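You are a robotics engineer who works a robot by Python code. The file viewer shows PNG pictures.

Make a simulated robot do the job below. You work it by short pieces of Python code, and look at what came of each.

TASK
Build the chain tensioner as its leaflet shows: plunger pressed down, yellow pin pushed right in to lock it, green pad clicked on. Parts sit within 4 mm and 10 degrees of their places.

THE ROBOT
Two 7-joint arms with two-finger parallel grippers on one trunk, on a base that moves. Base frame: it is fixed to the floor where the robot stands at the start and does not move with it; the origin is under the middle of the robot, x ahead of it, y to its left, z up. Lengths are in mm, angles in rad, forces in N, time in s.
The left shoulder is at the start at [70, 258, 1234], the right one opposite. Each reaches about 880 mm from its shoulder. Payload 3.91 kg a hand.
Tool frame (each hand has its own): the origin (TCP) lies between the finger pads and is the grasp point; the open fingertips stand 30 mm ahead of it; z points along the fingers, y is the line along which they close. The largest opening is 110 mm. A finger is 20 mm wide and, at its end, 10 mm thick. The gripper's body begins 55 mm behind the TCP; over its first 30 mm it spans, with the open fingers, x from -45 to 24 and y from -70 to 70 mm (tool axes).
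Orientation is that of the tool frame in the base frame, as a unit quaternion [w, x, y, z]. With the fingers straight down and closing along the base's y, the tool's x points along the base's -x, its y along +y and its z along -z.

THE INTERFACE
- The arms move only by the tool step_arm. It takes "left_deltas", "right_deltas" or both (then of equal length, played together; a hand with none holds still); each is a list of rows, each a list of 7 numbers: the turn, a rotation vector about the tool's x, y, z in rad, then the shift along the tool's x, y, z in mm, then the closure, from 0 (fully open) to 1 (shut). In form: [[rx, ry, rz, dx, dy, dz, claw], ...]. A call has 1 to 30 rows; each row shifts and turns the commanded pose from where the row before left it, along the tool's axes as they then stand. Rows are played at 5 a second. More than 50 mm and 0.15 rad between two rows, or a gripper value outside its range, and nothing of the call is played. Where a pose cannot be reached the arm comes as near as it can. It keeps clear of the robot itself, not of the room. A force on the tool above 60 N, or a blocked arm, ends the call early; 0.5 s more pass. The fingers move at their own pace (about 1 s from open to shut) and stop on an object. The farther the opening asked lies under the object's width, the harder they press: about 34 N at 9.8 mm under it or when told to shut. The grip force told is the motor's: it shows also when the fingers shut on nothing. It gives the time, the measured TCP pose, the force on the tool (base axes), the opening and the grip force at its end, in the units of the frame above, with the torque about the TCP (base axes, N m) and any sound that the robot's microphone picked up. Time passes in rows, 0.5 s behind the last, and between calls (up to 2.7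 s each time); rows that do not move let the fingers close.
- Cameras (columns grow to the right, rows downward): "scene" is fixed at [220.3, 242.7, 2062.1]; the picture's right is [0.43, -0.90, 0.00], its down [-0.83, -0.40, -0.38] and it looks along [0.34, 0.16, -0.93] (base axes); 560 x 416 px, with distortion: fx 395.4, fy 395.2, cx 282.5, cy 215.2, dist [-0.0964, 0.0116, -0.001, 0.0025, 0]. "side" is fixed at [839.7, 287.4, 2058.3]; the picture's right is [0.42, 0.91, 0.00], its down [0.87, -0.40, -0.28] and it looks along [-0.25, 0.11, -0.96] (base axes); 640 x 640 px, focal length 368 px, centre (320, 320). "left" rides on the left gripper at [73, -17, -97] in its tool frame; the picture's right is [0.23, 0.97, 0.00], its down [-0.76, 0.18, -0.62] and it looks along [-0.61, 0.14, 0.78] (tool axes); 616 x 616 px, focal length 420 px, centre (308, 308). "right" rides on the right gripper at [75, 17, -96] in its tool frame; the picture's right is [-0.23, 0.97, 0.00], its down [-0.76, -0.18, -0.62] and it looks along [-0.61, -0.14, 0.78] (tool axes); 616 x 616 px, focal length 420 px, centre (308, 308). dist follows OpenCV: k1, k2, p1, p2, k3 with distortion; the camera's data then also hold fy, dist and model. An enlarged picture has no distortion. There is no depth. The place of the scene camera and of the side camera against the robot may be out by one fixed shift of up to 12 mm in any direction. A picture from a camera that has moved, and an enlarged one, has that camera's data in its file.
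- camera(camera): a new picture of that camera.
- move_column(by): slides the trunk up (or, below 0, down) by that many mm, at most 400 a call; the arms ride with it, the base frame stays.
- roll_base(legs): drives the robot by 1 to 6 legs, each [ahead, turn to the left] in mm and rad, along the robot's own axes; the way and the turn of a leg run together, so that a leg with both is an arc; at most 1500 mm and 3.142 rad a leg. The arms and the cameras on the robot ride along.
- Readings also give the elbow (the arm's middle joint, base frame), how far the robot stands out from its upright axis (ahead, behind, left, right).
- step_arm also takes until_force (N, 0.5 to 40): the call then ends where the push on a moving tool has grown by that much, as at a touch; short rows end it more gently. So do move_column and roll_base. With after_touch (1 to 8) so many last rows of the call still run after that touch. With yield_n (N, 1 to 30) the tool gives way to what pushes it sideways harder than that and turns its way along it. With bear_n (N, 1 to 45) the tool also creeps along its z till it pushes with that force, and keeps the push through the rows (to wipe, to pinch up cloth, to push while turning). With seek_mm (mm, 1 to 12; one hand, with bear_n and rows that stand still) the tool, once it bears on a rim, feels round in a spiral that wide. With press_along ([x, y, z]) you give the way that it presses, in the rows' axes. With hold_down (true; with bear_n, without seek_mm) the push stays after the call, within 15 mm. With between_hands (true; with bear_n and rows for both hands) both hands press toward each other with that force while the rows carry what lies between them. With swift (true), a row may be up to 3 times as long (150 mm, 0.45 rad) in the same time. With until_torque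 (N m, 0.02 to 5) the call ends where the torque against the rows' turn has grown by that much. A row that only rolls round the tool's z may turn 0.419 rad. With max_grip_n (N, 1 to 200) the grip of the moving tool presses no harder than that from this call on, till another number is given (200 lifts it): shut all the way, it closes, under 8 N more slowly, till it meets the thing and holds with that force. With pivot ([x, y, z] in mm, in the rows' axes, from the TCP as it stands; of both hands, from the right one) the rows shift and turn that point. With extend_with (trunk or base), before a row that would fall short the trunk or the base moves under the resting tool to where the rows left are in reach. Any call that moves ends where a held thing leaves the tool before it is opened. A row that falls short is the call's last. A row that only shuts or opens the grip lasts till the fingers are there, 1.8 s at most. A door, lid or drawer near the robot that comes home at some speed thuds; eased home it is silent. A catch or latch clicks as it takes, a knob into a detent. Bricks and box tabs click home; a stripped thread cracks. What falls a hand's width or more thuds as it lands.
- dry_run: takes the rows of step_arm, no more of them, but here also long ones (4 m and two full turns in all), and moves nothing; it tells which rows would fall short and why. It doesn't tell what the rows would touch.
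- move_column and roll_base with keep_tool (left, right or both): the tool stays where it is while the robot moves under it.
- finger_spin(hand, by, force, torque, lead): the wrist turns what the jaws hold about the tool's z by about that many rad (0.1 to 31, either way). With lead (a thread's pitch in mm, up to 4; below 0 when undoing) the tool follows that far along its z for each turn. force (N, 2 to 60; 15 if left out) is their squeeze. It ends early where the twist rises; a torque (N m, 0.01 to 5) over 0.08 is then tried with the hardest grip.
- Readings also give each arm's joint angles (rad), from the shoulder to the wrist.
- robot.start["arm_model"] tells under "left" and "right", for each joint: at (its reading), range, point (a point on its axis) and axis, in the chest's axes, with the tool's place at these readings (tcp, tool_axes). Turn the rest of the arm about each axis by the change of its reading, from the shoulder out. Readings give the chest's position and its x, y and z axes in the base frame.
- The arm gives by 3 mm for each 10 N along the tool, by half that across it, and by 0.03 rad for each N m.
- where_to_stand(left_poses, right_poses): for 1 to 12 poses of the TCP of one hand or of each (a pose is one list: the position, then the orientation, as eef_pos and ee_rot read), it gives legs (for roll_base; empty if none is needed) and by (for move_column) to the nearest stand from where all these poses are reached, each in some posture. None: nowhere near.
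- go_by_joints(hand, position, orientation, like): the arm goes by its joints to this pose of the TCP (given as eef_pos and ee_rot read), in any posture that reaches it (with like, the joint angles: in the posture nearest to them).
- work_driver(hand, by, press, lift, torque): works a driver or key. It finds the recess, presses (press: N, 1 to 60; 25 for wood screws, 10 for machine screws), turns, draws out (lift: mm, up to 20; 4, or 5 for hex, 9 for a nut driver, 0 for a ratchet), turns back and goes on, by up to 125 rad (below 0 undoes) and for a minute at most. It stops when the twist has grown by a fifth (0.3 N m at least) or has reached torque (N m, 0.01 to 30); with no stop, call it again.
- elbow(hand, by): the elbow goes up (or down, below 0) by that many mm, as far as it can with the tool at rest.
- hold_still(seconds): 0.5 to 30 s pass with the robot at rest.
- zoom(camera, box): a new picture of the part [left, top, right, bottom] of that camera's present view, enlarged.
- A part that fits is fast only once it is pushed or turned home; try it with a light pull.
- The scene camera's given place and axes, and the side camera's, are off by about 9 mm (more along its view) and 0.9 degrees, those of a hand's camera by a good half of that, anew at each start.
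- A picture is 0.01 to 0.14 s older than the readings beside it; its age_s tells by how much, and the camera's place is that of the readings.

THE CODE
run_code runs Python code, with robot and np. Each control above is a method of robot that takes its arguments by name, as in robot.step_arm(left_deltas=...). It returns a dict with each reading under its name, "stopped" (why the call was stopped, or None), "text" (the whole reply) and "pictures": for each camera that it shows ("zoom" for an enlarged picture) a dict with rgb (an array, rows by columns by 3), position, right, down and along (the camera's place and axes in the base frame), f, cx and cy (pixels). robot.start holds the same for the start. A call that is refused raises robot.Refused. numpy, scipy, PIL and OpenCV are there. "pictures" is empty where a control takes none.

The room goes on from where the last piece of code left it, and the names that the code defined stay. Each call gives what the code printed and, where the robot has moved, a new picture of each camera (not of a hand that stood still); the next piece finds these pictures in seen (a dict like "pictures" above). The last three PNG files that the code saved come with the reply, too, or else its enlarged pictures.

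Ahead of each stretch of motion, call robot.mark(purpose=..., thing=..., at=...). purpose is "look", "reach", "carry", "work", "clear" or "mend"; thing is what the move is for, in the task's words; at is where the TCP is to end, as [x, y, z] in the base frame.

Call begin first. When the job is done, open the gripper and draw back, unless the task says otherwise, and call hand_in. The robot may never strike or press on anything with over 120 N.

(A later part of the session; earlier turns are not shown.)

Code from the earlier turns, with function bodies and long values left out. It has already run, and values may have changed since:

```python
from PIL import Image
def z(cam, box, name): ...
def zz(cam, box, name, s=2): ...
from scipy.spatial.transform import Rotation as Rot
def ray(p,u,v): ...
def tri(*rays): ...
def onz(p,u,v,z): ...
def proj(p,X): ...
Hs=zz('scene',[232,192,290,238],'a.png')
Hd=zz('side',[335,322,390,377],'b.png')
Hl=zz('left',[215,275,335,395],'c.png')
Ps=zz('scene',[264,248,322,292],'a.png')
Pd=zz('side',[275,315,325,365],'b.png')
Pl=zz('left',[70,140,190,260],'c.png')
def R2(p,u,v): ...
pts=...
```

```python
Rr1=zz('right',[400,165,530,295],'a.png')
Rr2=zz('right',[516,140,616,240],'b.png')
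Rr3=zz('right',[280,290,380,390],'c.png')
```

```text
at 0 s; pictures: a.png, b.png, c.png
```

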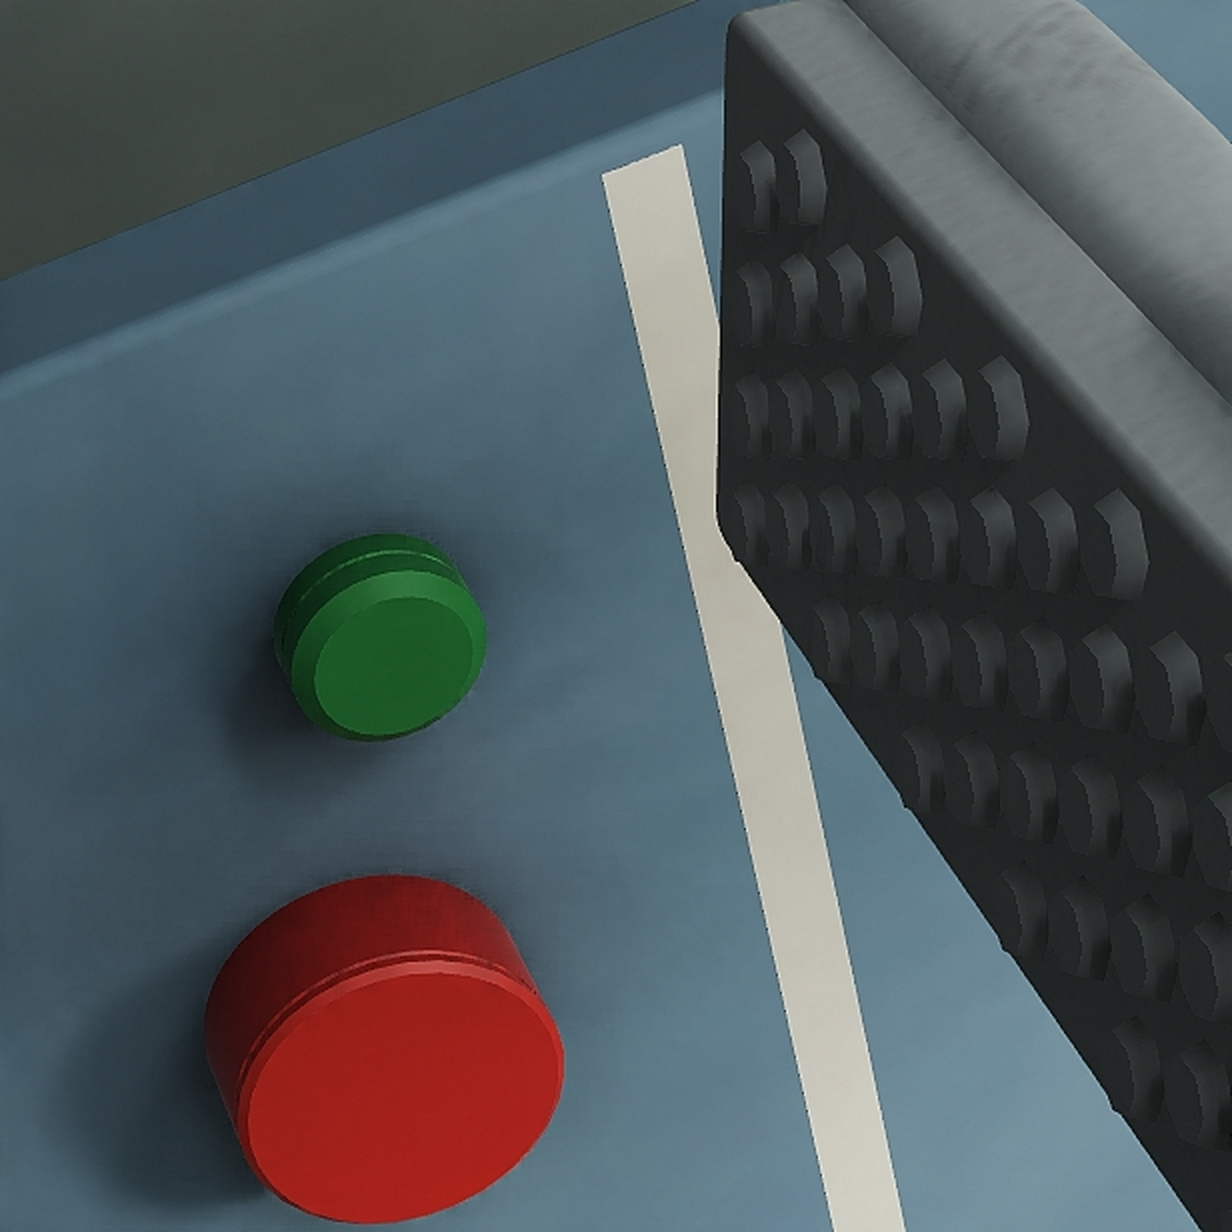

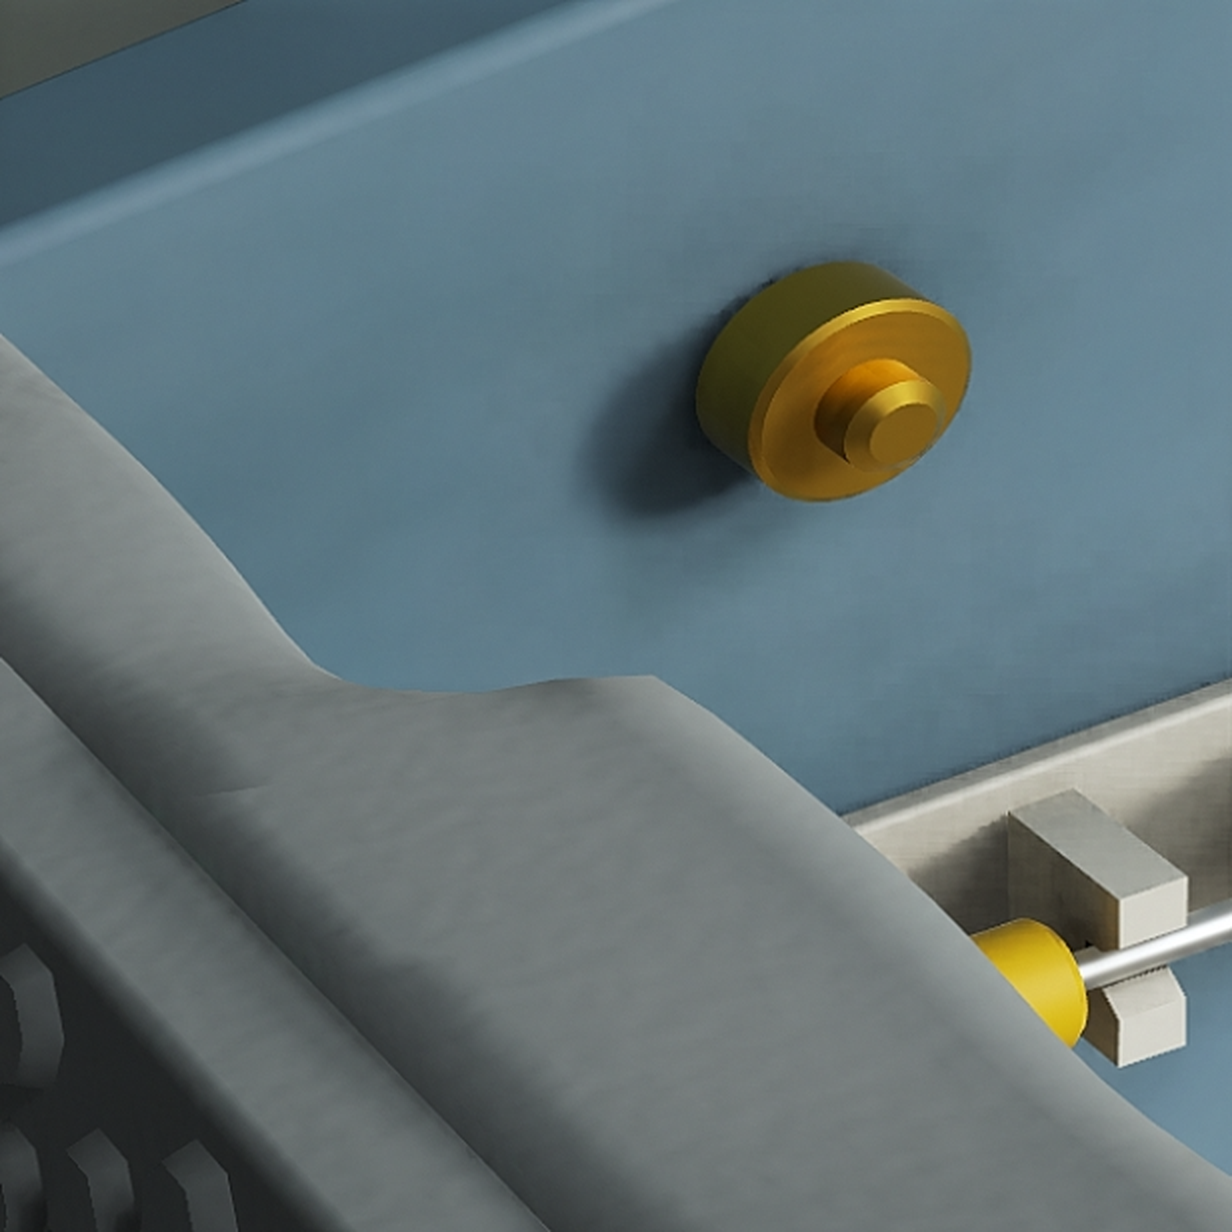

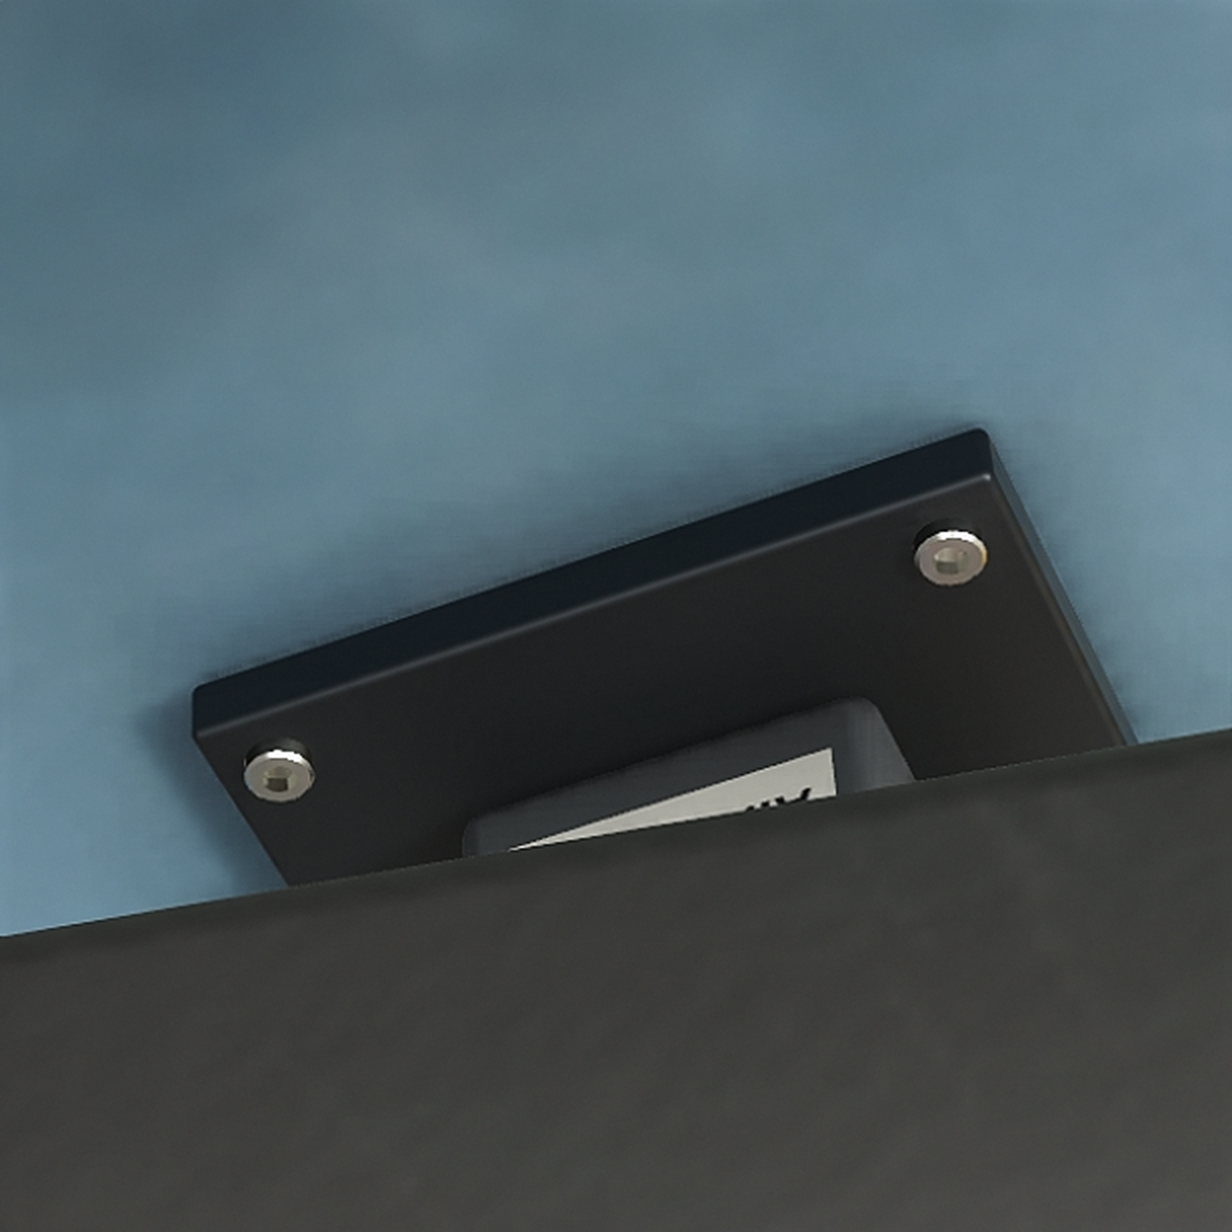

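```python
Gs=zz('scene',[318,260,384,310],'a.png')
Gd=zz('side',[222,338,282,398],'b.png')
Fs=zz('scene',[380,220,462,282],'c.png')
```

```text
at 0 s; pictures: a.png, b.png, c.png
```

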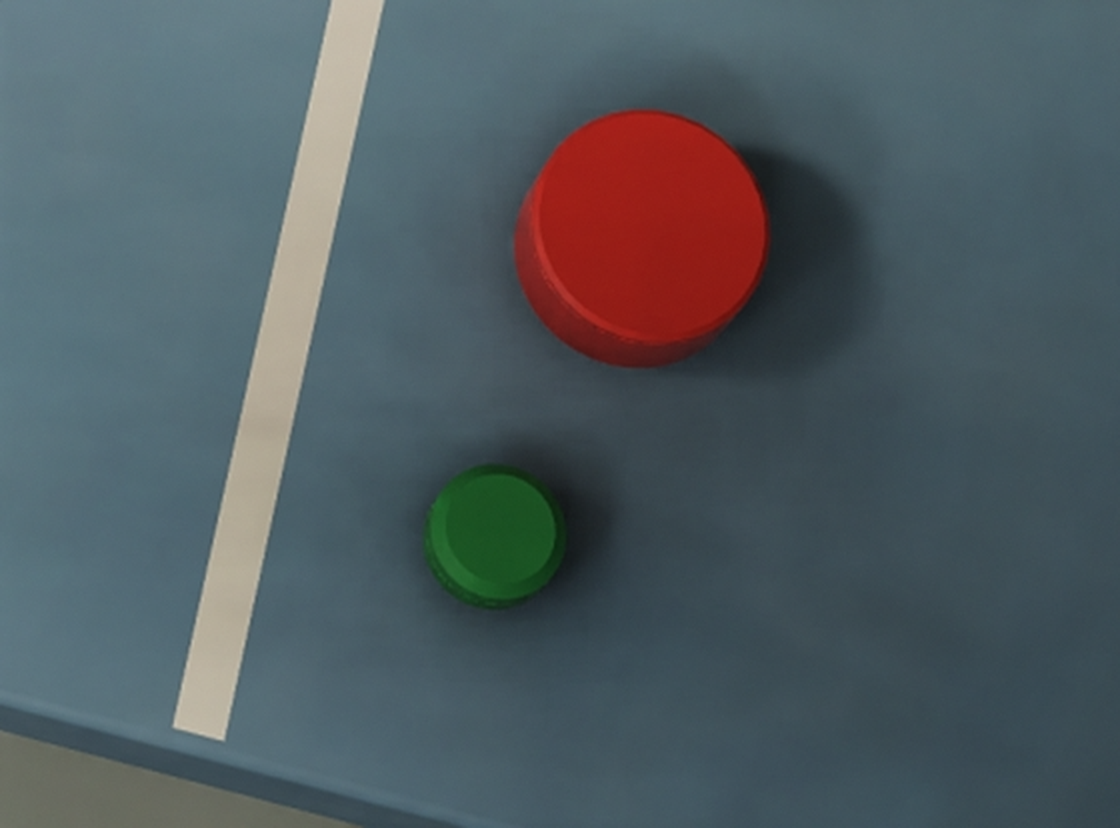

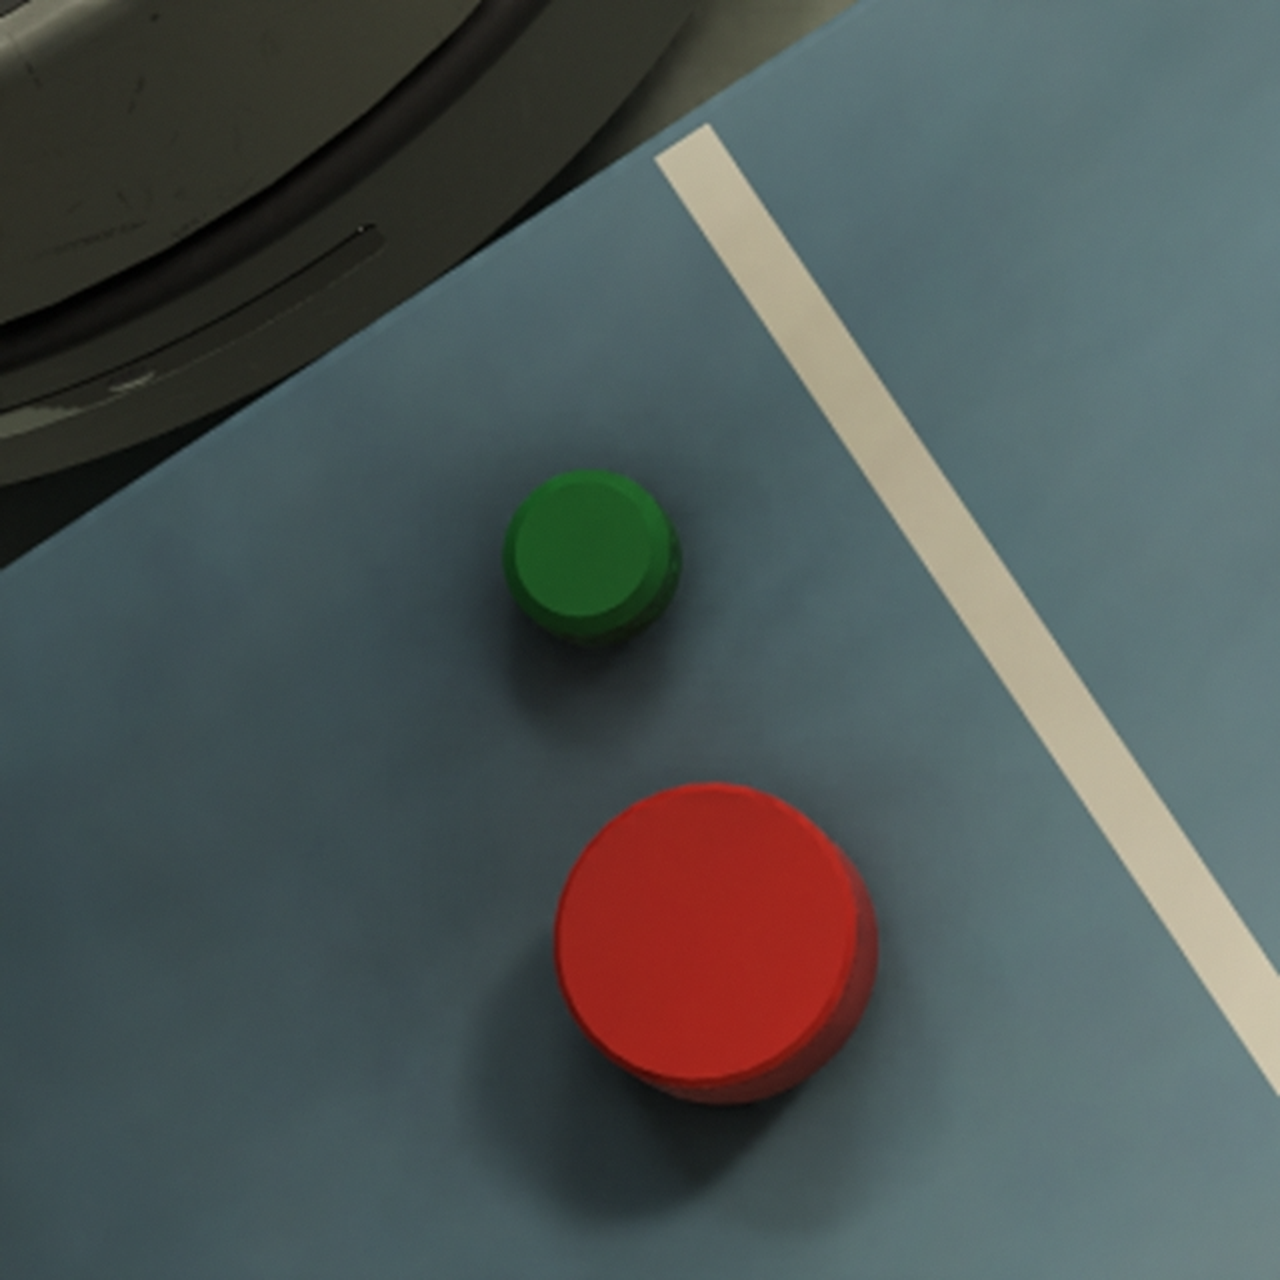

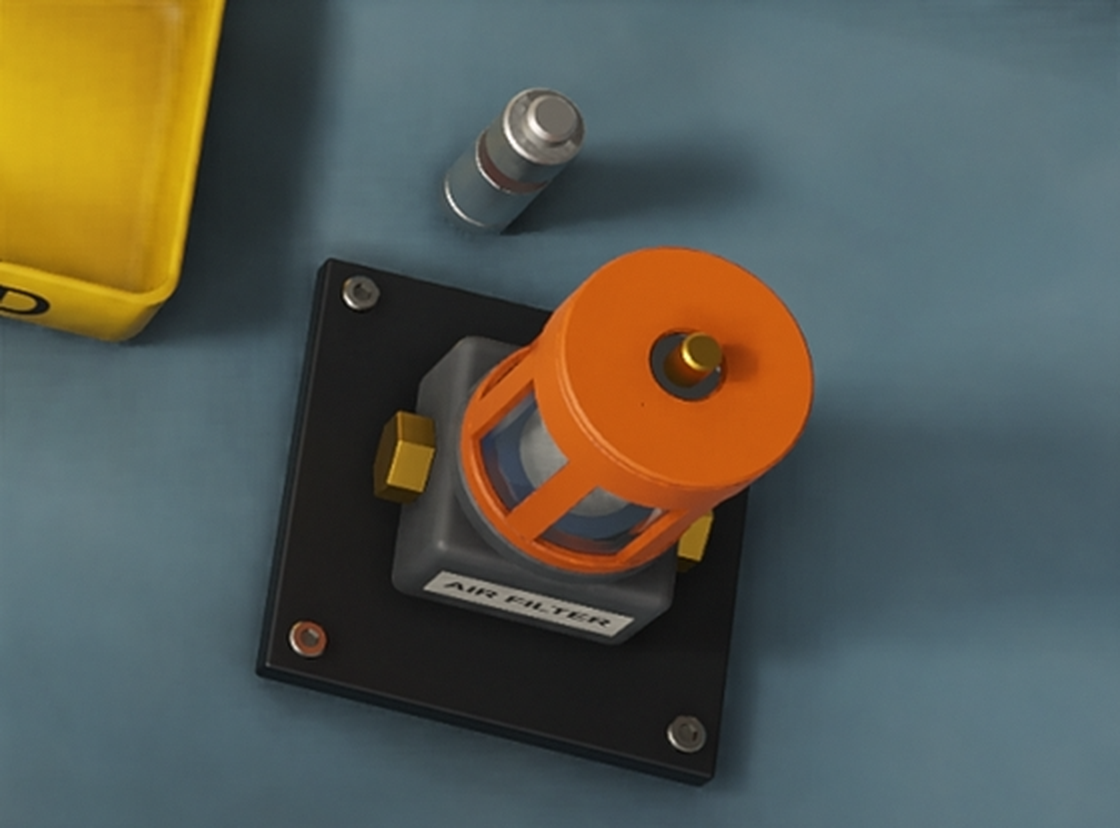

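```python
Fd=zz('side',[190,413,255,478],'a.png')
Ld=zz('side',[290,205,360,275],'b.png')
Rd=zz('side',[110,220,180,290],'c.png')
```

```text
at 0 s; pictures: a.png, b.png, c.png
```

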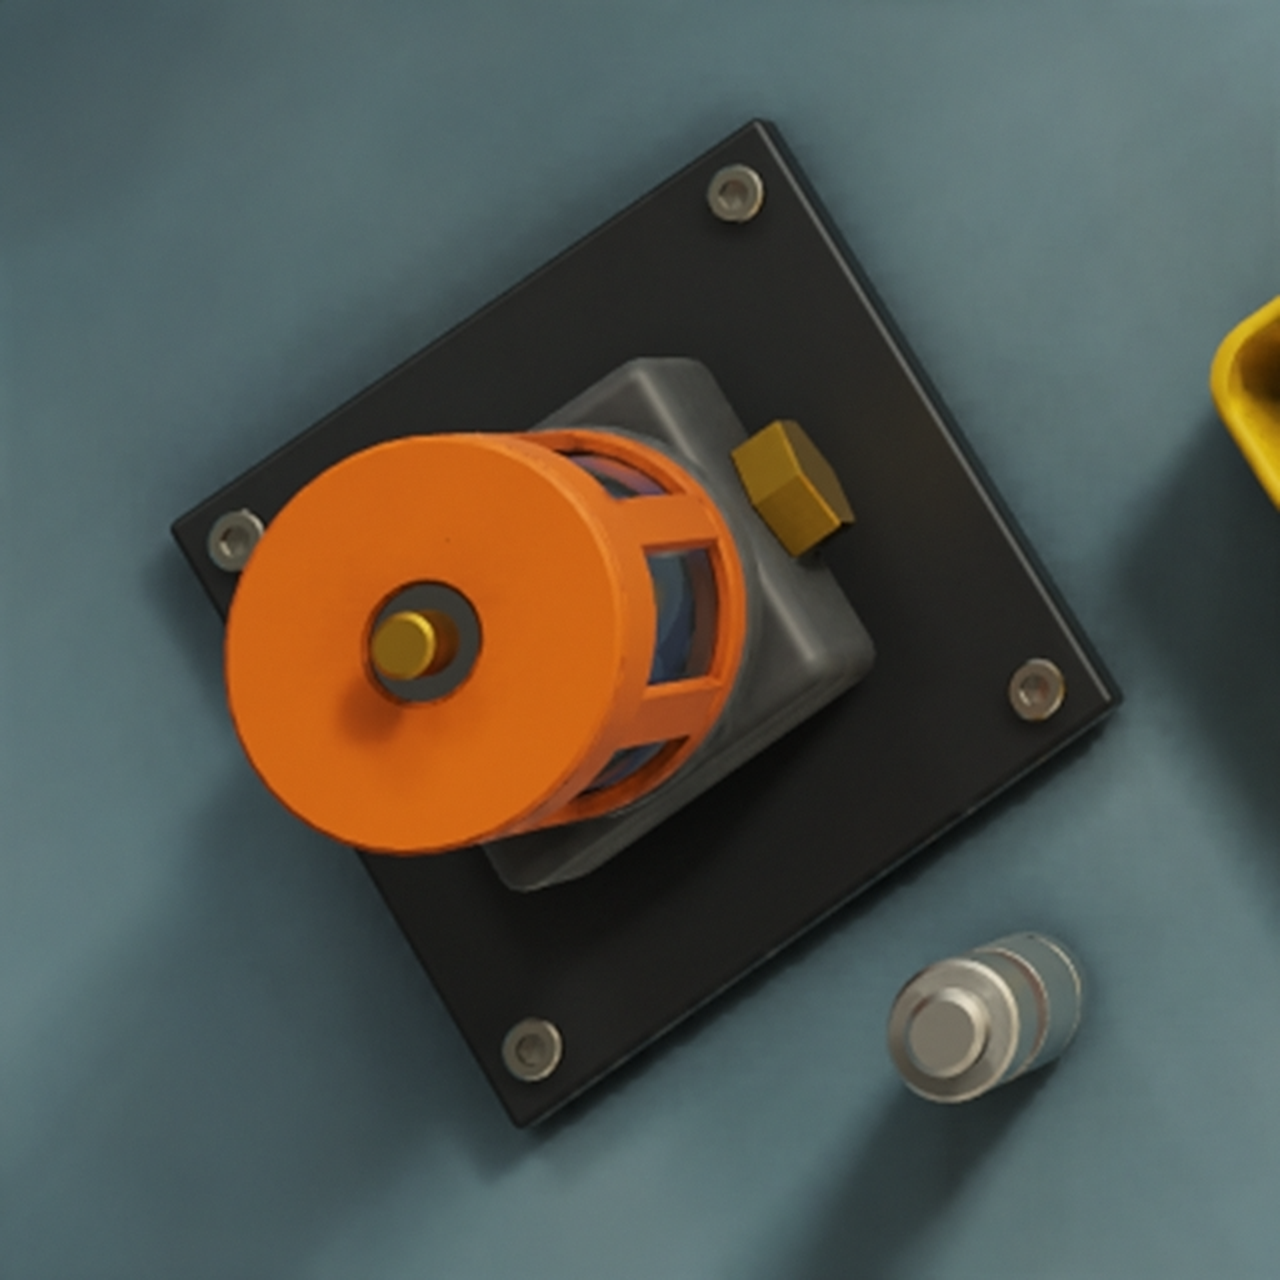

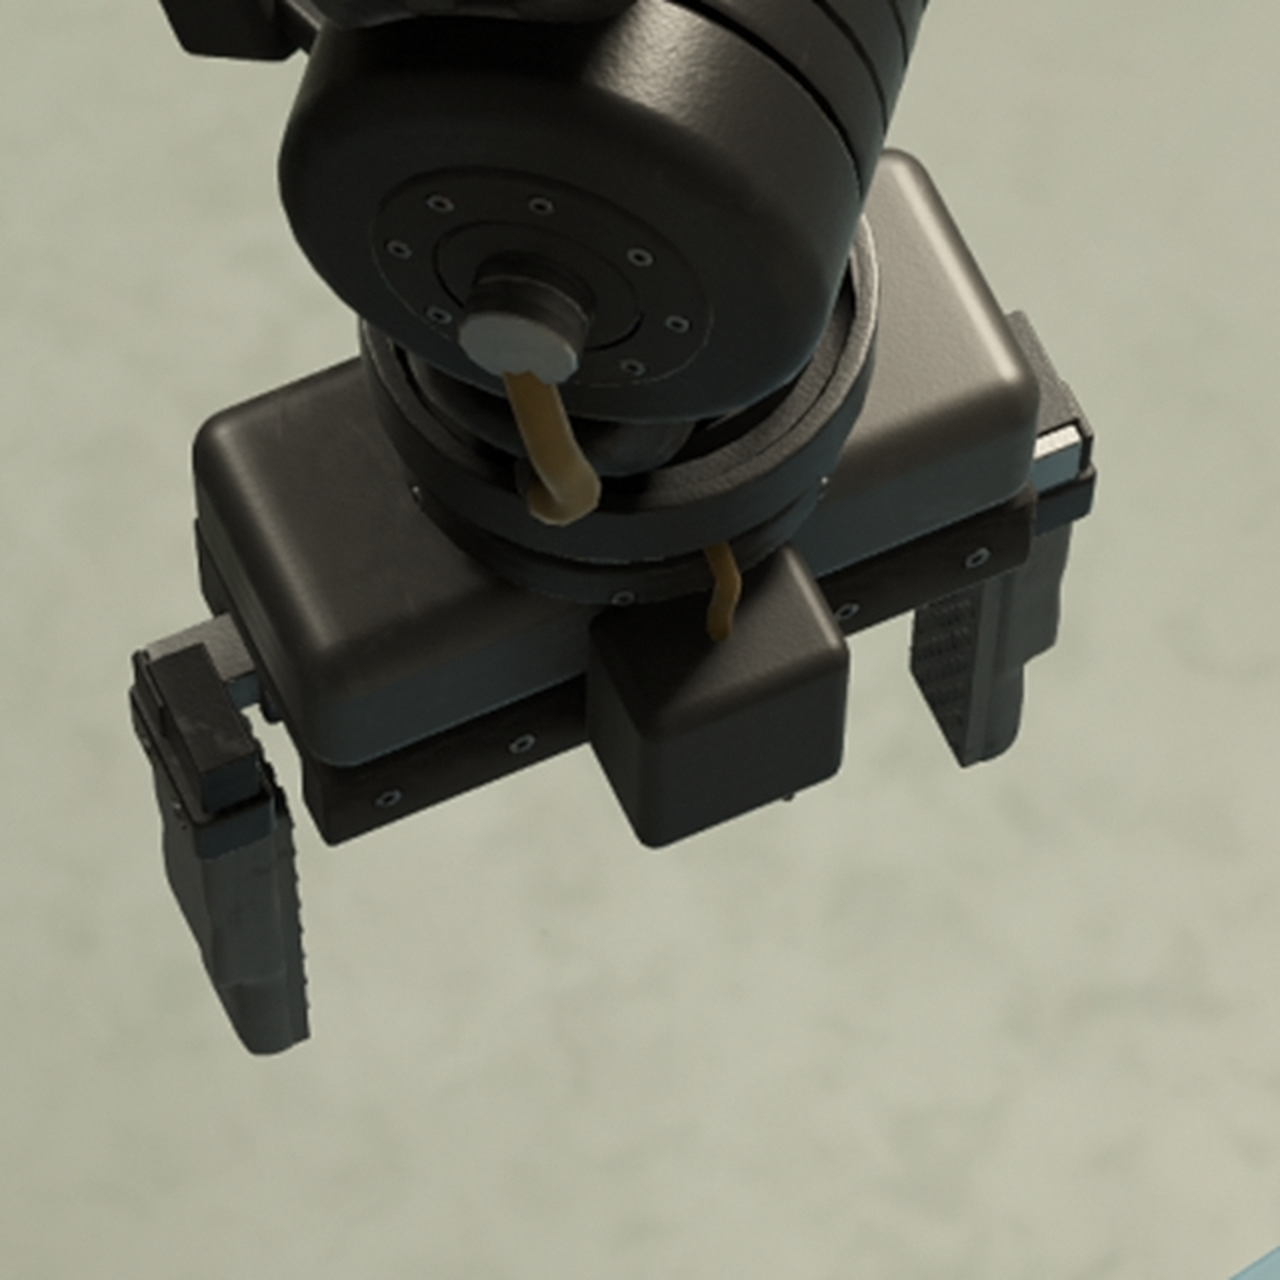

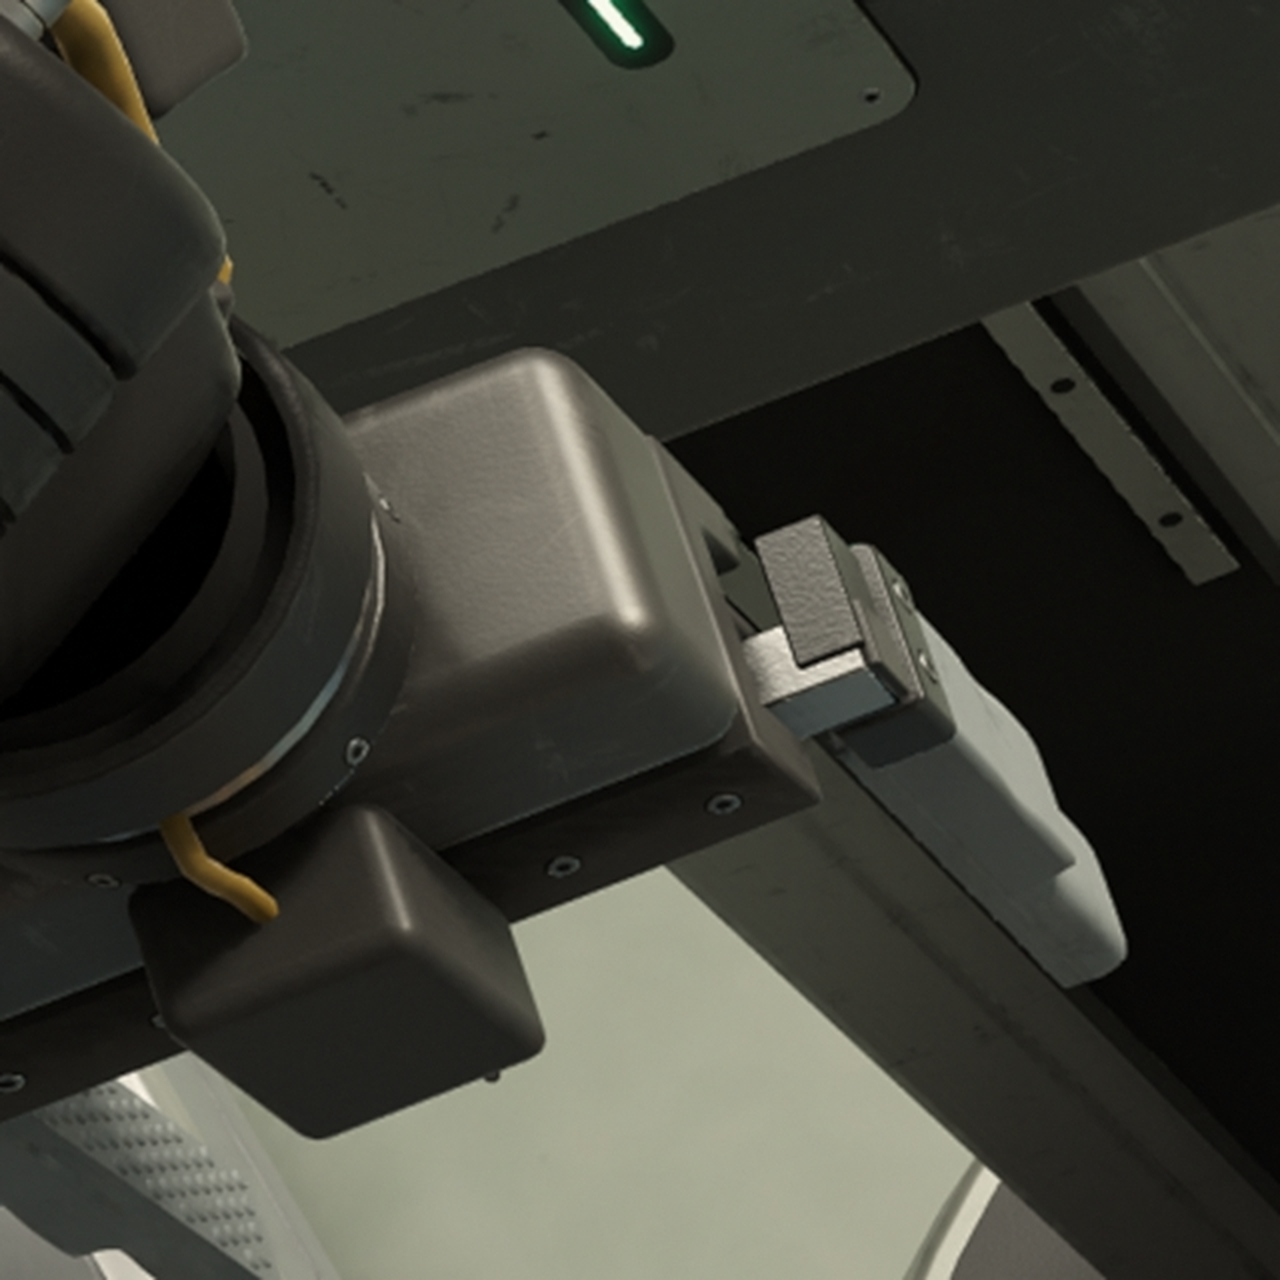

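```python
Lf2=zz('left',[420,110,616,320],'a.png')
Rf1=zz('right',[100,215,220,335],'b.png')
Ls=zz('scene',[175,245,255,305],'c.png')
for nm in ('left','right'):
    p=robot.start['pictures'][nm]; print({k:v for k,v in p.items() if k!='rgb'})
    q=robot.start[nm+'_ee_rot']; print(q, robot.start[nm+'_eef_pos'])
    Rm=Rot.from_quat([q[1],q[2],q[3],q[0]]).as_matrix()
    for x in (10,-10):
        for y in (-55,55):
            print(nm,x,y,proj(p,np.array(robot.start[nm+'_eef_pos'])+Rm@np.array([x,y,30])))
print(robot.start['arm_model'])
```

```text
{'position': array([ 316.6,  481. , 1217. ]), 'right': array([-0.23,  0.97, -0.  ]), 'down': array([0.76, 0.18, 0.62]), 'along': array([ 0.61,  0.14, -0.78]), 'f': 420.0, 'cx': 308.0, 'cy': 308.0, 'age_s': 0.099}
[0.0, 0.0, 1.0, 0.0] [388.5, 499.7, 1119.6]
left 10 -55 [151.51 185.24]
left 10 55 [472.68 254.03]
left -10 -55 [151.43 239.92]
left -10 55 [448.23 298.2 ]
{'position': array([ 241.3,   55. , 1302.7]), 'right': array([ 0.23,  0.97, -0.  ]), 'down': array([ 0.76, -0.18,  0.62]), 'along': array([ 0.61, -0.14, -0.78]), 'f': 420.0, 'cx': 308.0, 'cy': 308.0, 'age_s': 0.109}
[0.0, 0.0, 1.0, -0.001] [314.9, 36.4, 1207.0]
right 10 -55 [145.16 260.43]
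right 10 55 [467.25 192.  ]
right -10 -55 [169.56 304.17]
right -10 55 [467.15 246.22]
{'left': {'at': [-0.29897, 2.13803, 0.30526, 2.03244, -1.27269, 0.45815, 2.27626], 'range': [[-1.15192, 2.96706], [-0.40143, 2.56563], [-2.56563, 2.56563], [0.03491, 2.51327], [-1.46608, 1.46608], [-2.00713, 2.00713], [-3.00197, 3.00197]], 'point': [[69.8, 187.5, 0.1], [69.8, 259.8, 0.1], [87.8, 355.6, 58.5], [160.3, 573.9, 193.3], [366.8, 474.4, 146.0], [389.1, 500.5, 76.4], [389.1, 500.6, 21.4]], 'axis': [[0.0, -1.0, -0.0003], [0.9557, 0.0001, -0.2944], [-0.1582, -0.8432, -0.5137], [0.0504, 0.5127, -0.8571], [-0.5808, -0.6831, -0.4428], [-0.7618, 0.6478, 0.0001], [-0.0002, -0.0004, 1.0]], 'slides': [False, False, False, False, False, False, False], 'tcp': [389.1, 500.6, -113.6], 'tool_axes': [[-1.0, -0.0007, -0.0002], [-0.0007, 1.0, 0.0004], [0.0002, 0.0004, -1.0]]}, 'right': {'at': [2.33647, -0.04974, -1.49645, 1.98182, -1.22592, 0.69726, -2.52357], 'range': [[-1.15192, 2.96706], [-0.40143, 2.56563], [-2.56563, 2.56563], [0.03491, 2.51327], [-1.46608, 1.46608], [-2.00713, 2.00713], [-3.00197, 3.00197]], 'point': [[69.8, -188.1, 0.0], [69.8, -260.5, 0.0], [151.6, -254.8, 78.6], [339.6, -210.8, 262.6], [273.7, 10.2, 222.4], [314.3, 39.1, 163.0], [314.3, 39.1, 108.0]], 'axis': [[0.0, -1.0, -0.0003], [0.6931, 0.0002, -0.7209], [0.72, 0.0496, 0.6922], [-0.6885, -0.0743, 0.7214], [0.6252, 0.4434, 0.6423], [-0.5787, 0.8156, 0.0003], [0.0, 0.0004, -1.0]], 'slides': [False, False, False, False, False, False, False], 'tcp': [314.3, 39.1, -27.0], 'tool_axes': [[-1.0, 0.001, 0.0], [0.001, 1.0, 0.0004], [0.0, 0.0004, -1.0]]}}
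at 0 s; pictures: a.png, b.png, c.png
```

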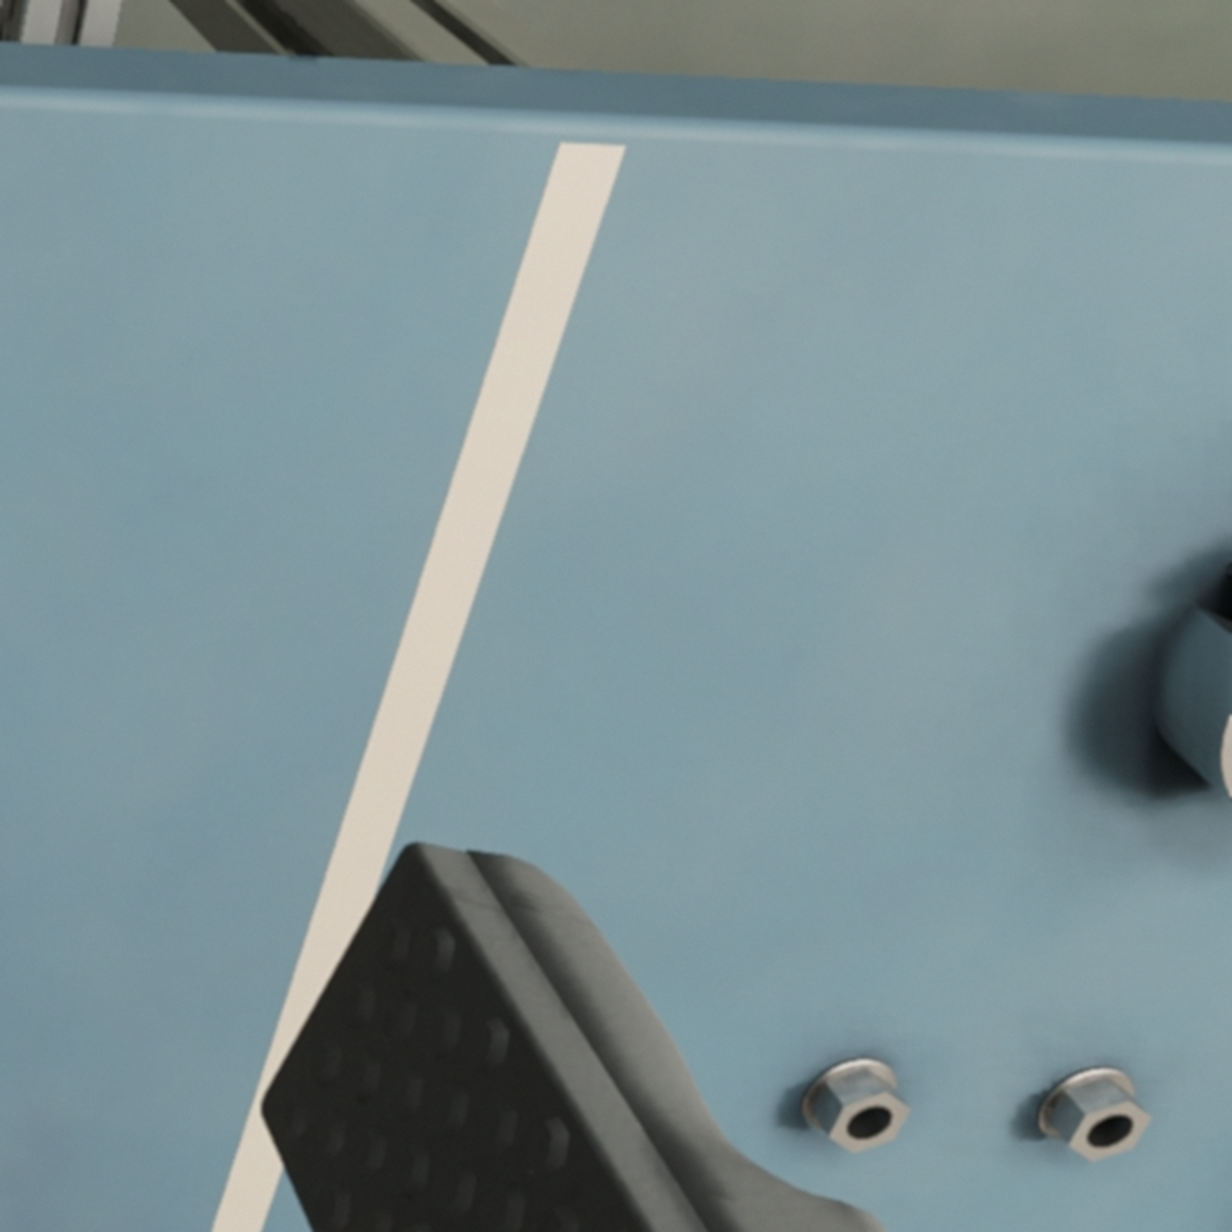

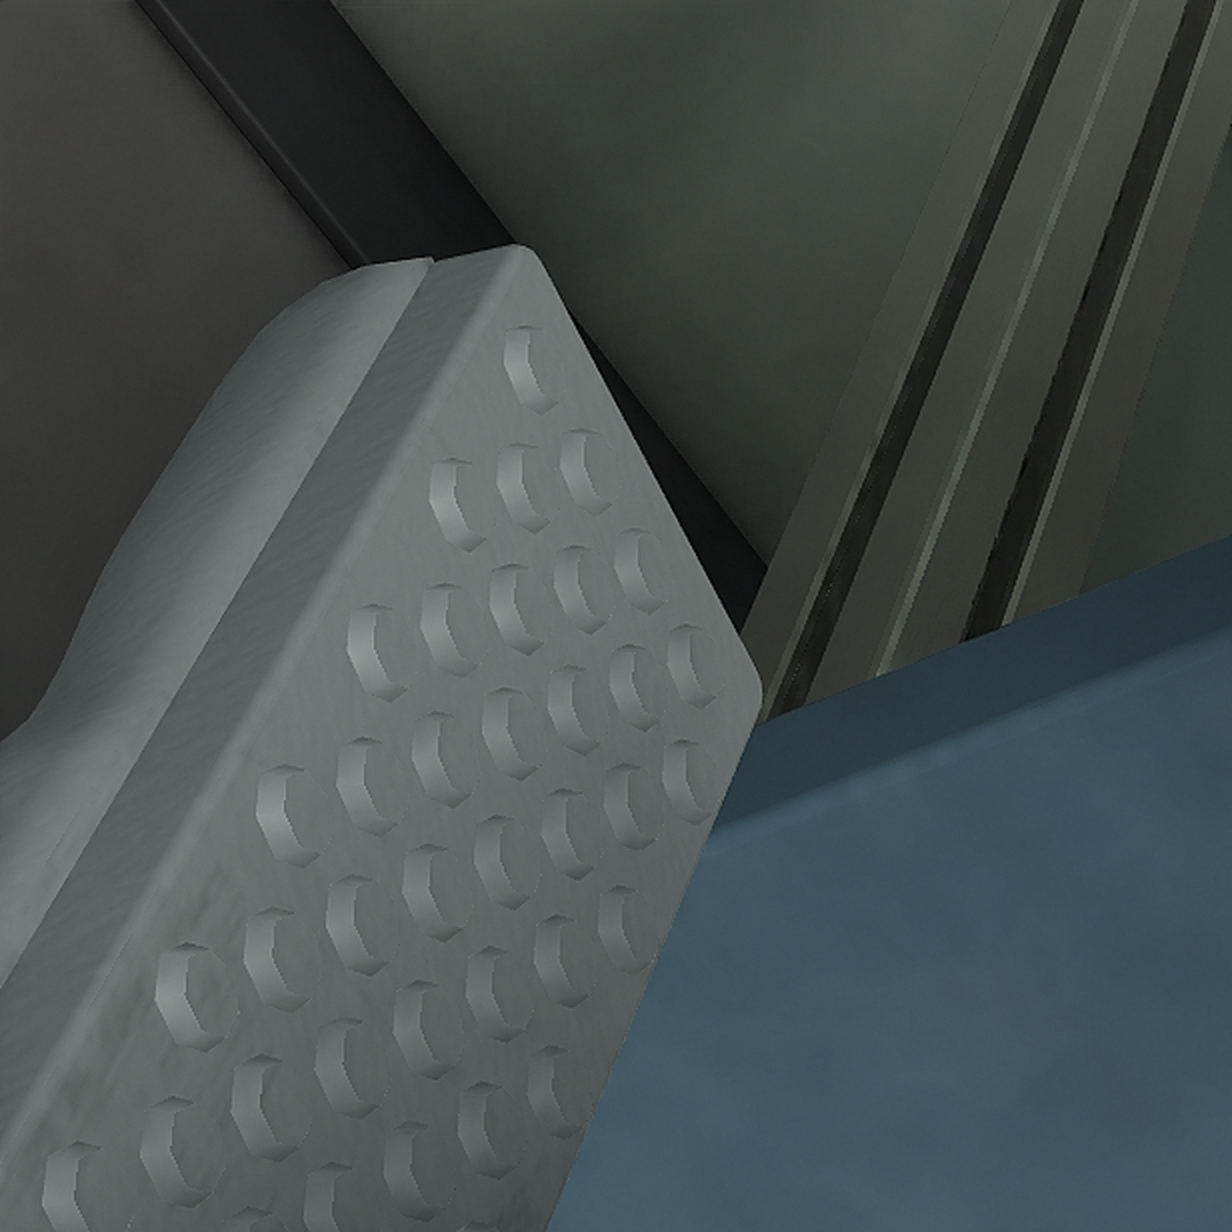

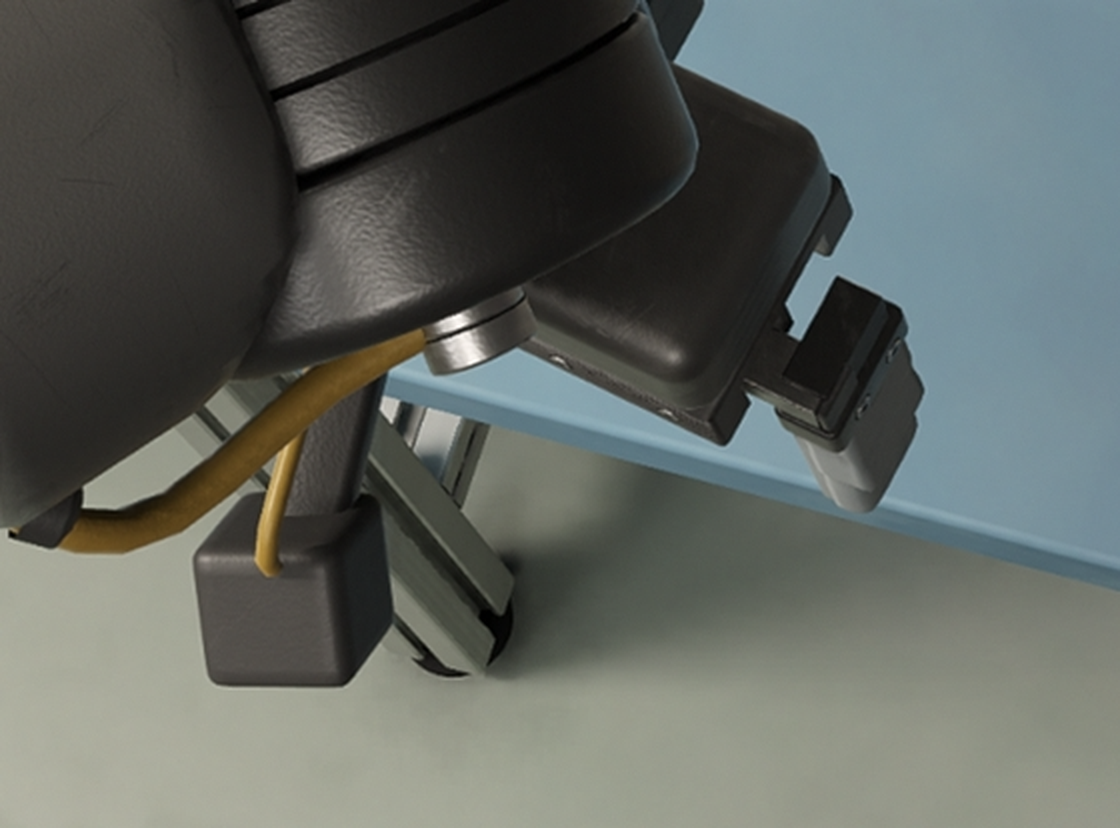

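```python
from scipy.optimize import least_squares
def qR(q): return Rot.from_quat([q[1],q[2],q[3],q[0]]).as_matrix()
def Rq(R):
    q=Rot.from_matrix(R).as_quat(); return [float(q[3]),float(q[0]),float(q[1]),float(q[2])]
ST=dict(robot.start)
def camR(p):
    M=np.array([p['right'],p['down'],p['along']],float).T
    U,_,V=np.linalg.svd(M); return U@V
def tag(p,cam,st=None):
    st=st or ST
    p['cam']=cam
    p['T']={h:(np.array(st[h+'_eef_pos'],float),qR(st[h+'_ee_rot'])) for h in ('left','right')}
    p['gap']={h:st[h+'_finger_gap'] for h in ('left','right')}
    return p
for p in (Hs,Ps,Gs,Fs,Ls): tag(p,'scene')
for p in (Hd,Pd,Gd,Fd,Ld,Rd): tag(p,'side')
for p in (Hl,Pl,Lf2): tag(p,'left')
for p in (Rr1,Rr2,Rr3,Rf1): tag(p,'right')
def zz(cam, box, name, s=2):
    r = robot.zoom(camera=cam, box=[int(round(b)) for b in box])
    p = r['pictures']['zoom']
    im=Image.fromarray(p['rgb'])
    if name: im.resize((im.width*s, im.height*s), Image.LANCZOS).save(name)
    return tag(p,cam)
r=robot.zoom(camera='side',box=[355,240,445,330]); print(r.keys()); print(r['text'])
Nd=zz('side',[355,240,445,330],'a.png')
Ns=zz('scene',[135,170,215,230],'b.png')
```

```text
dict_keys(['stopped', 'text', '7.11 times; it has an f, cx and cy of its own', 'pictures'])
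7.11 times; it has an f, cx and cy of its own
at 0 s; pictures: a.png, b.png
```

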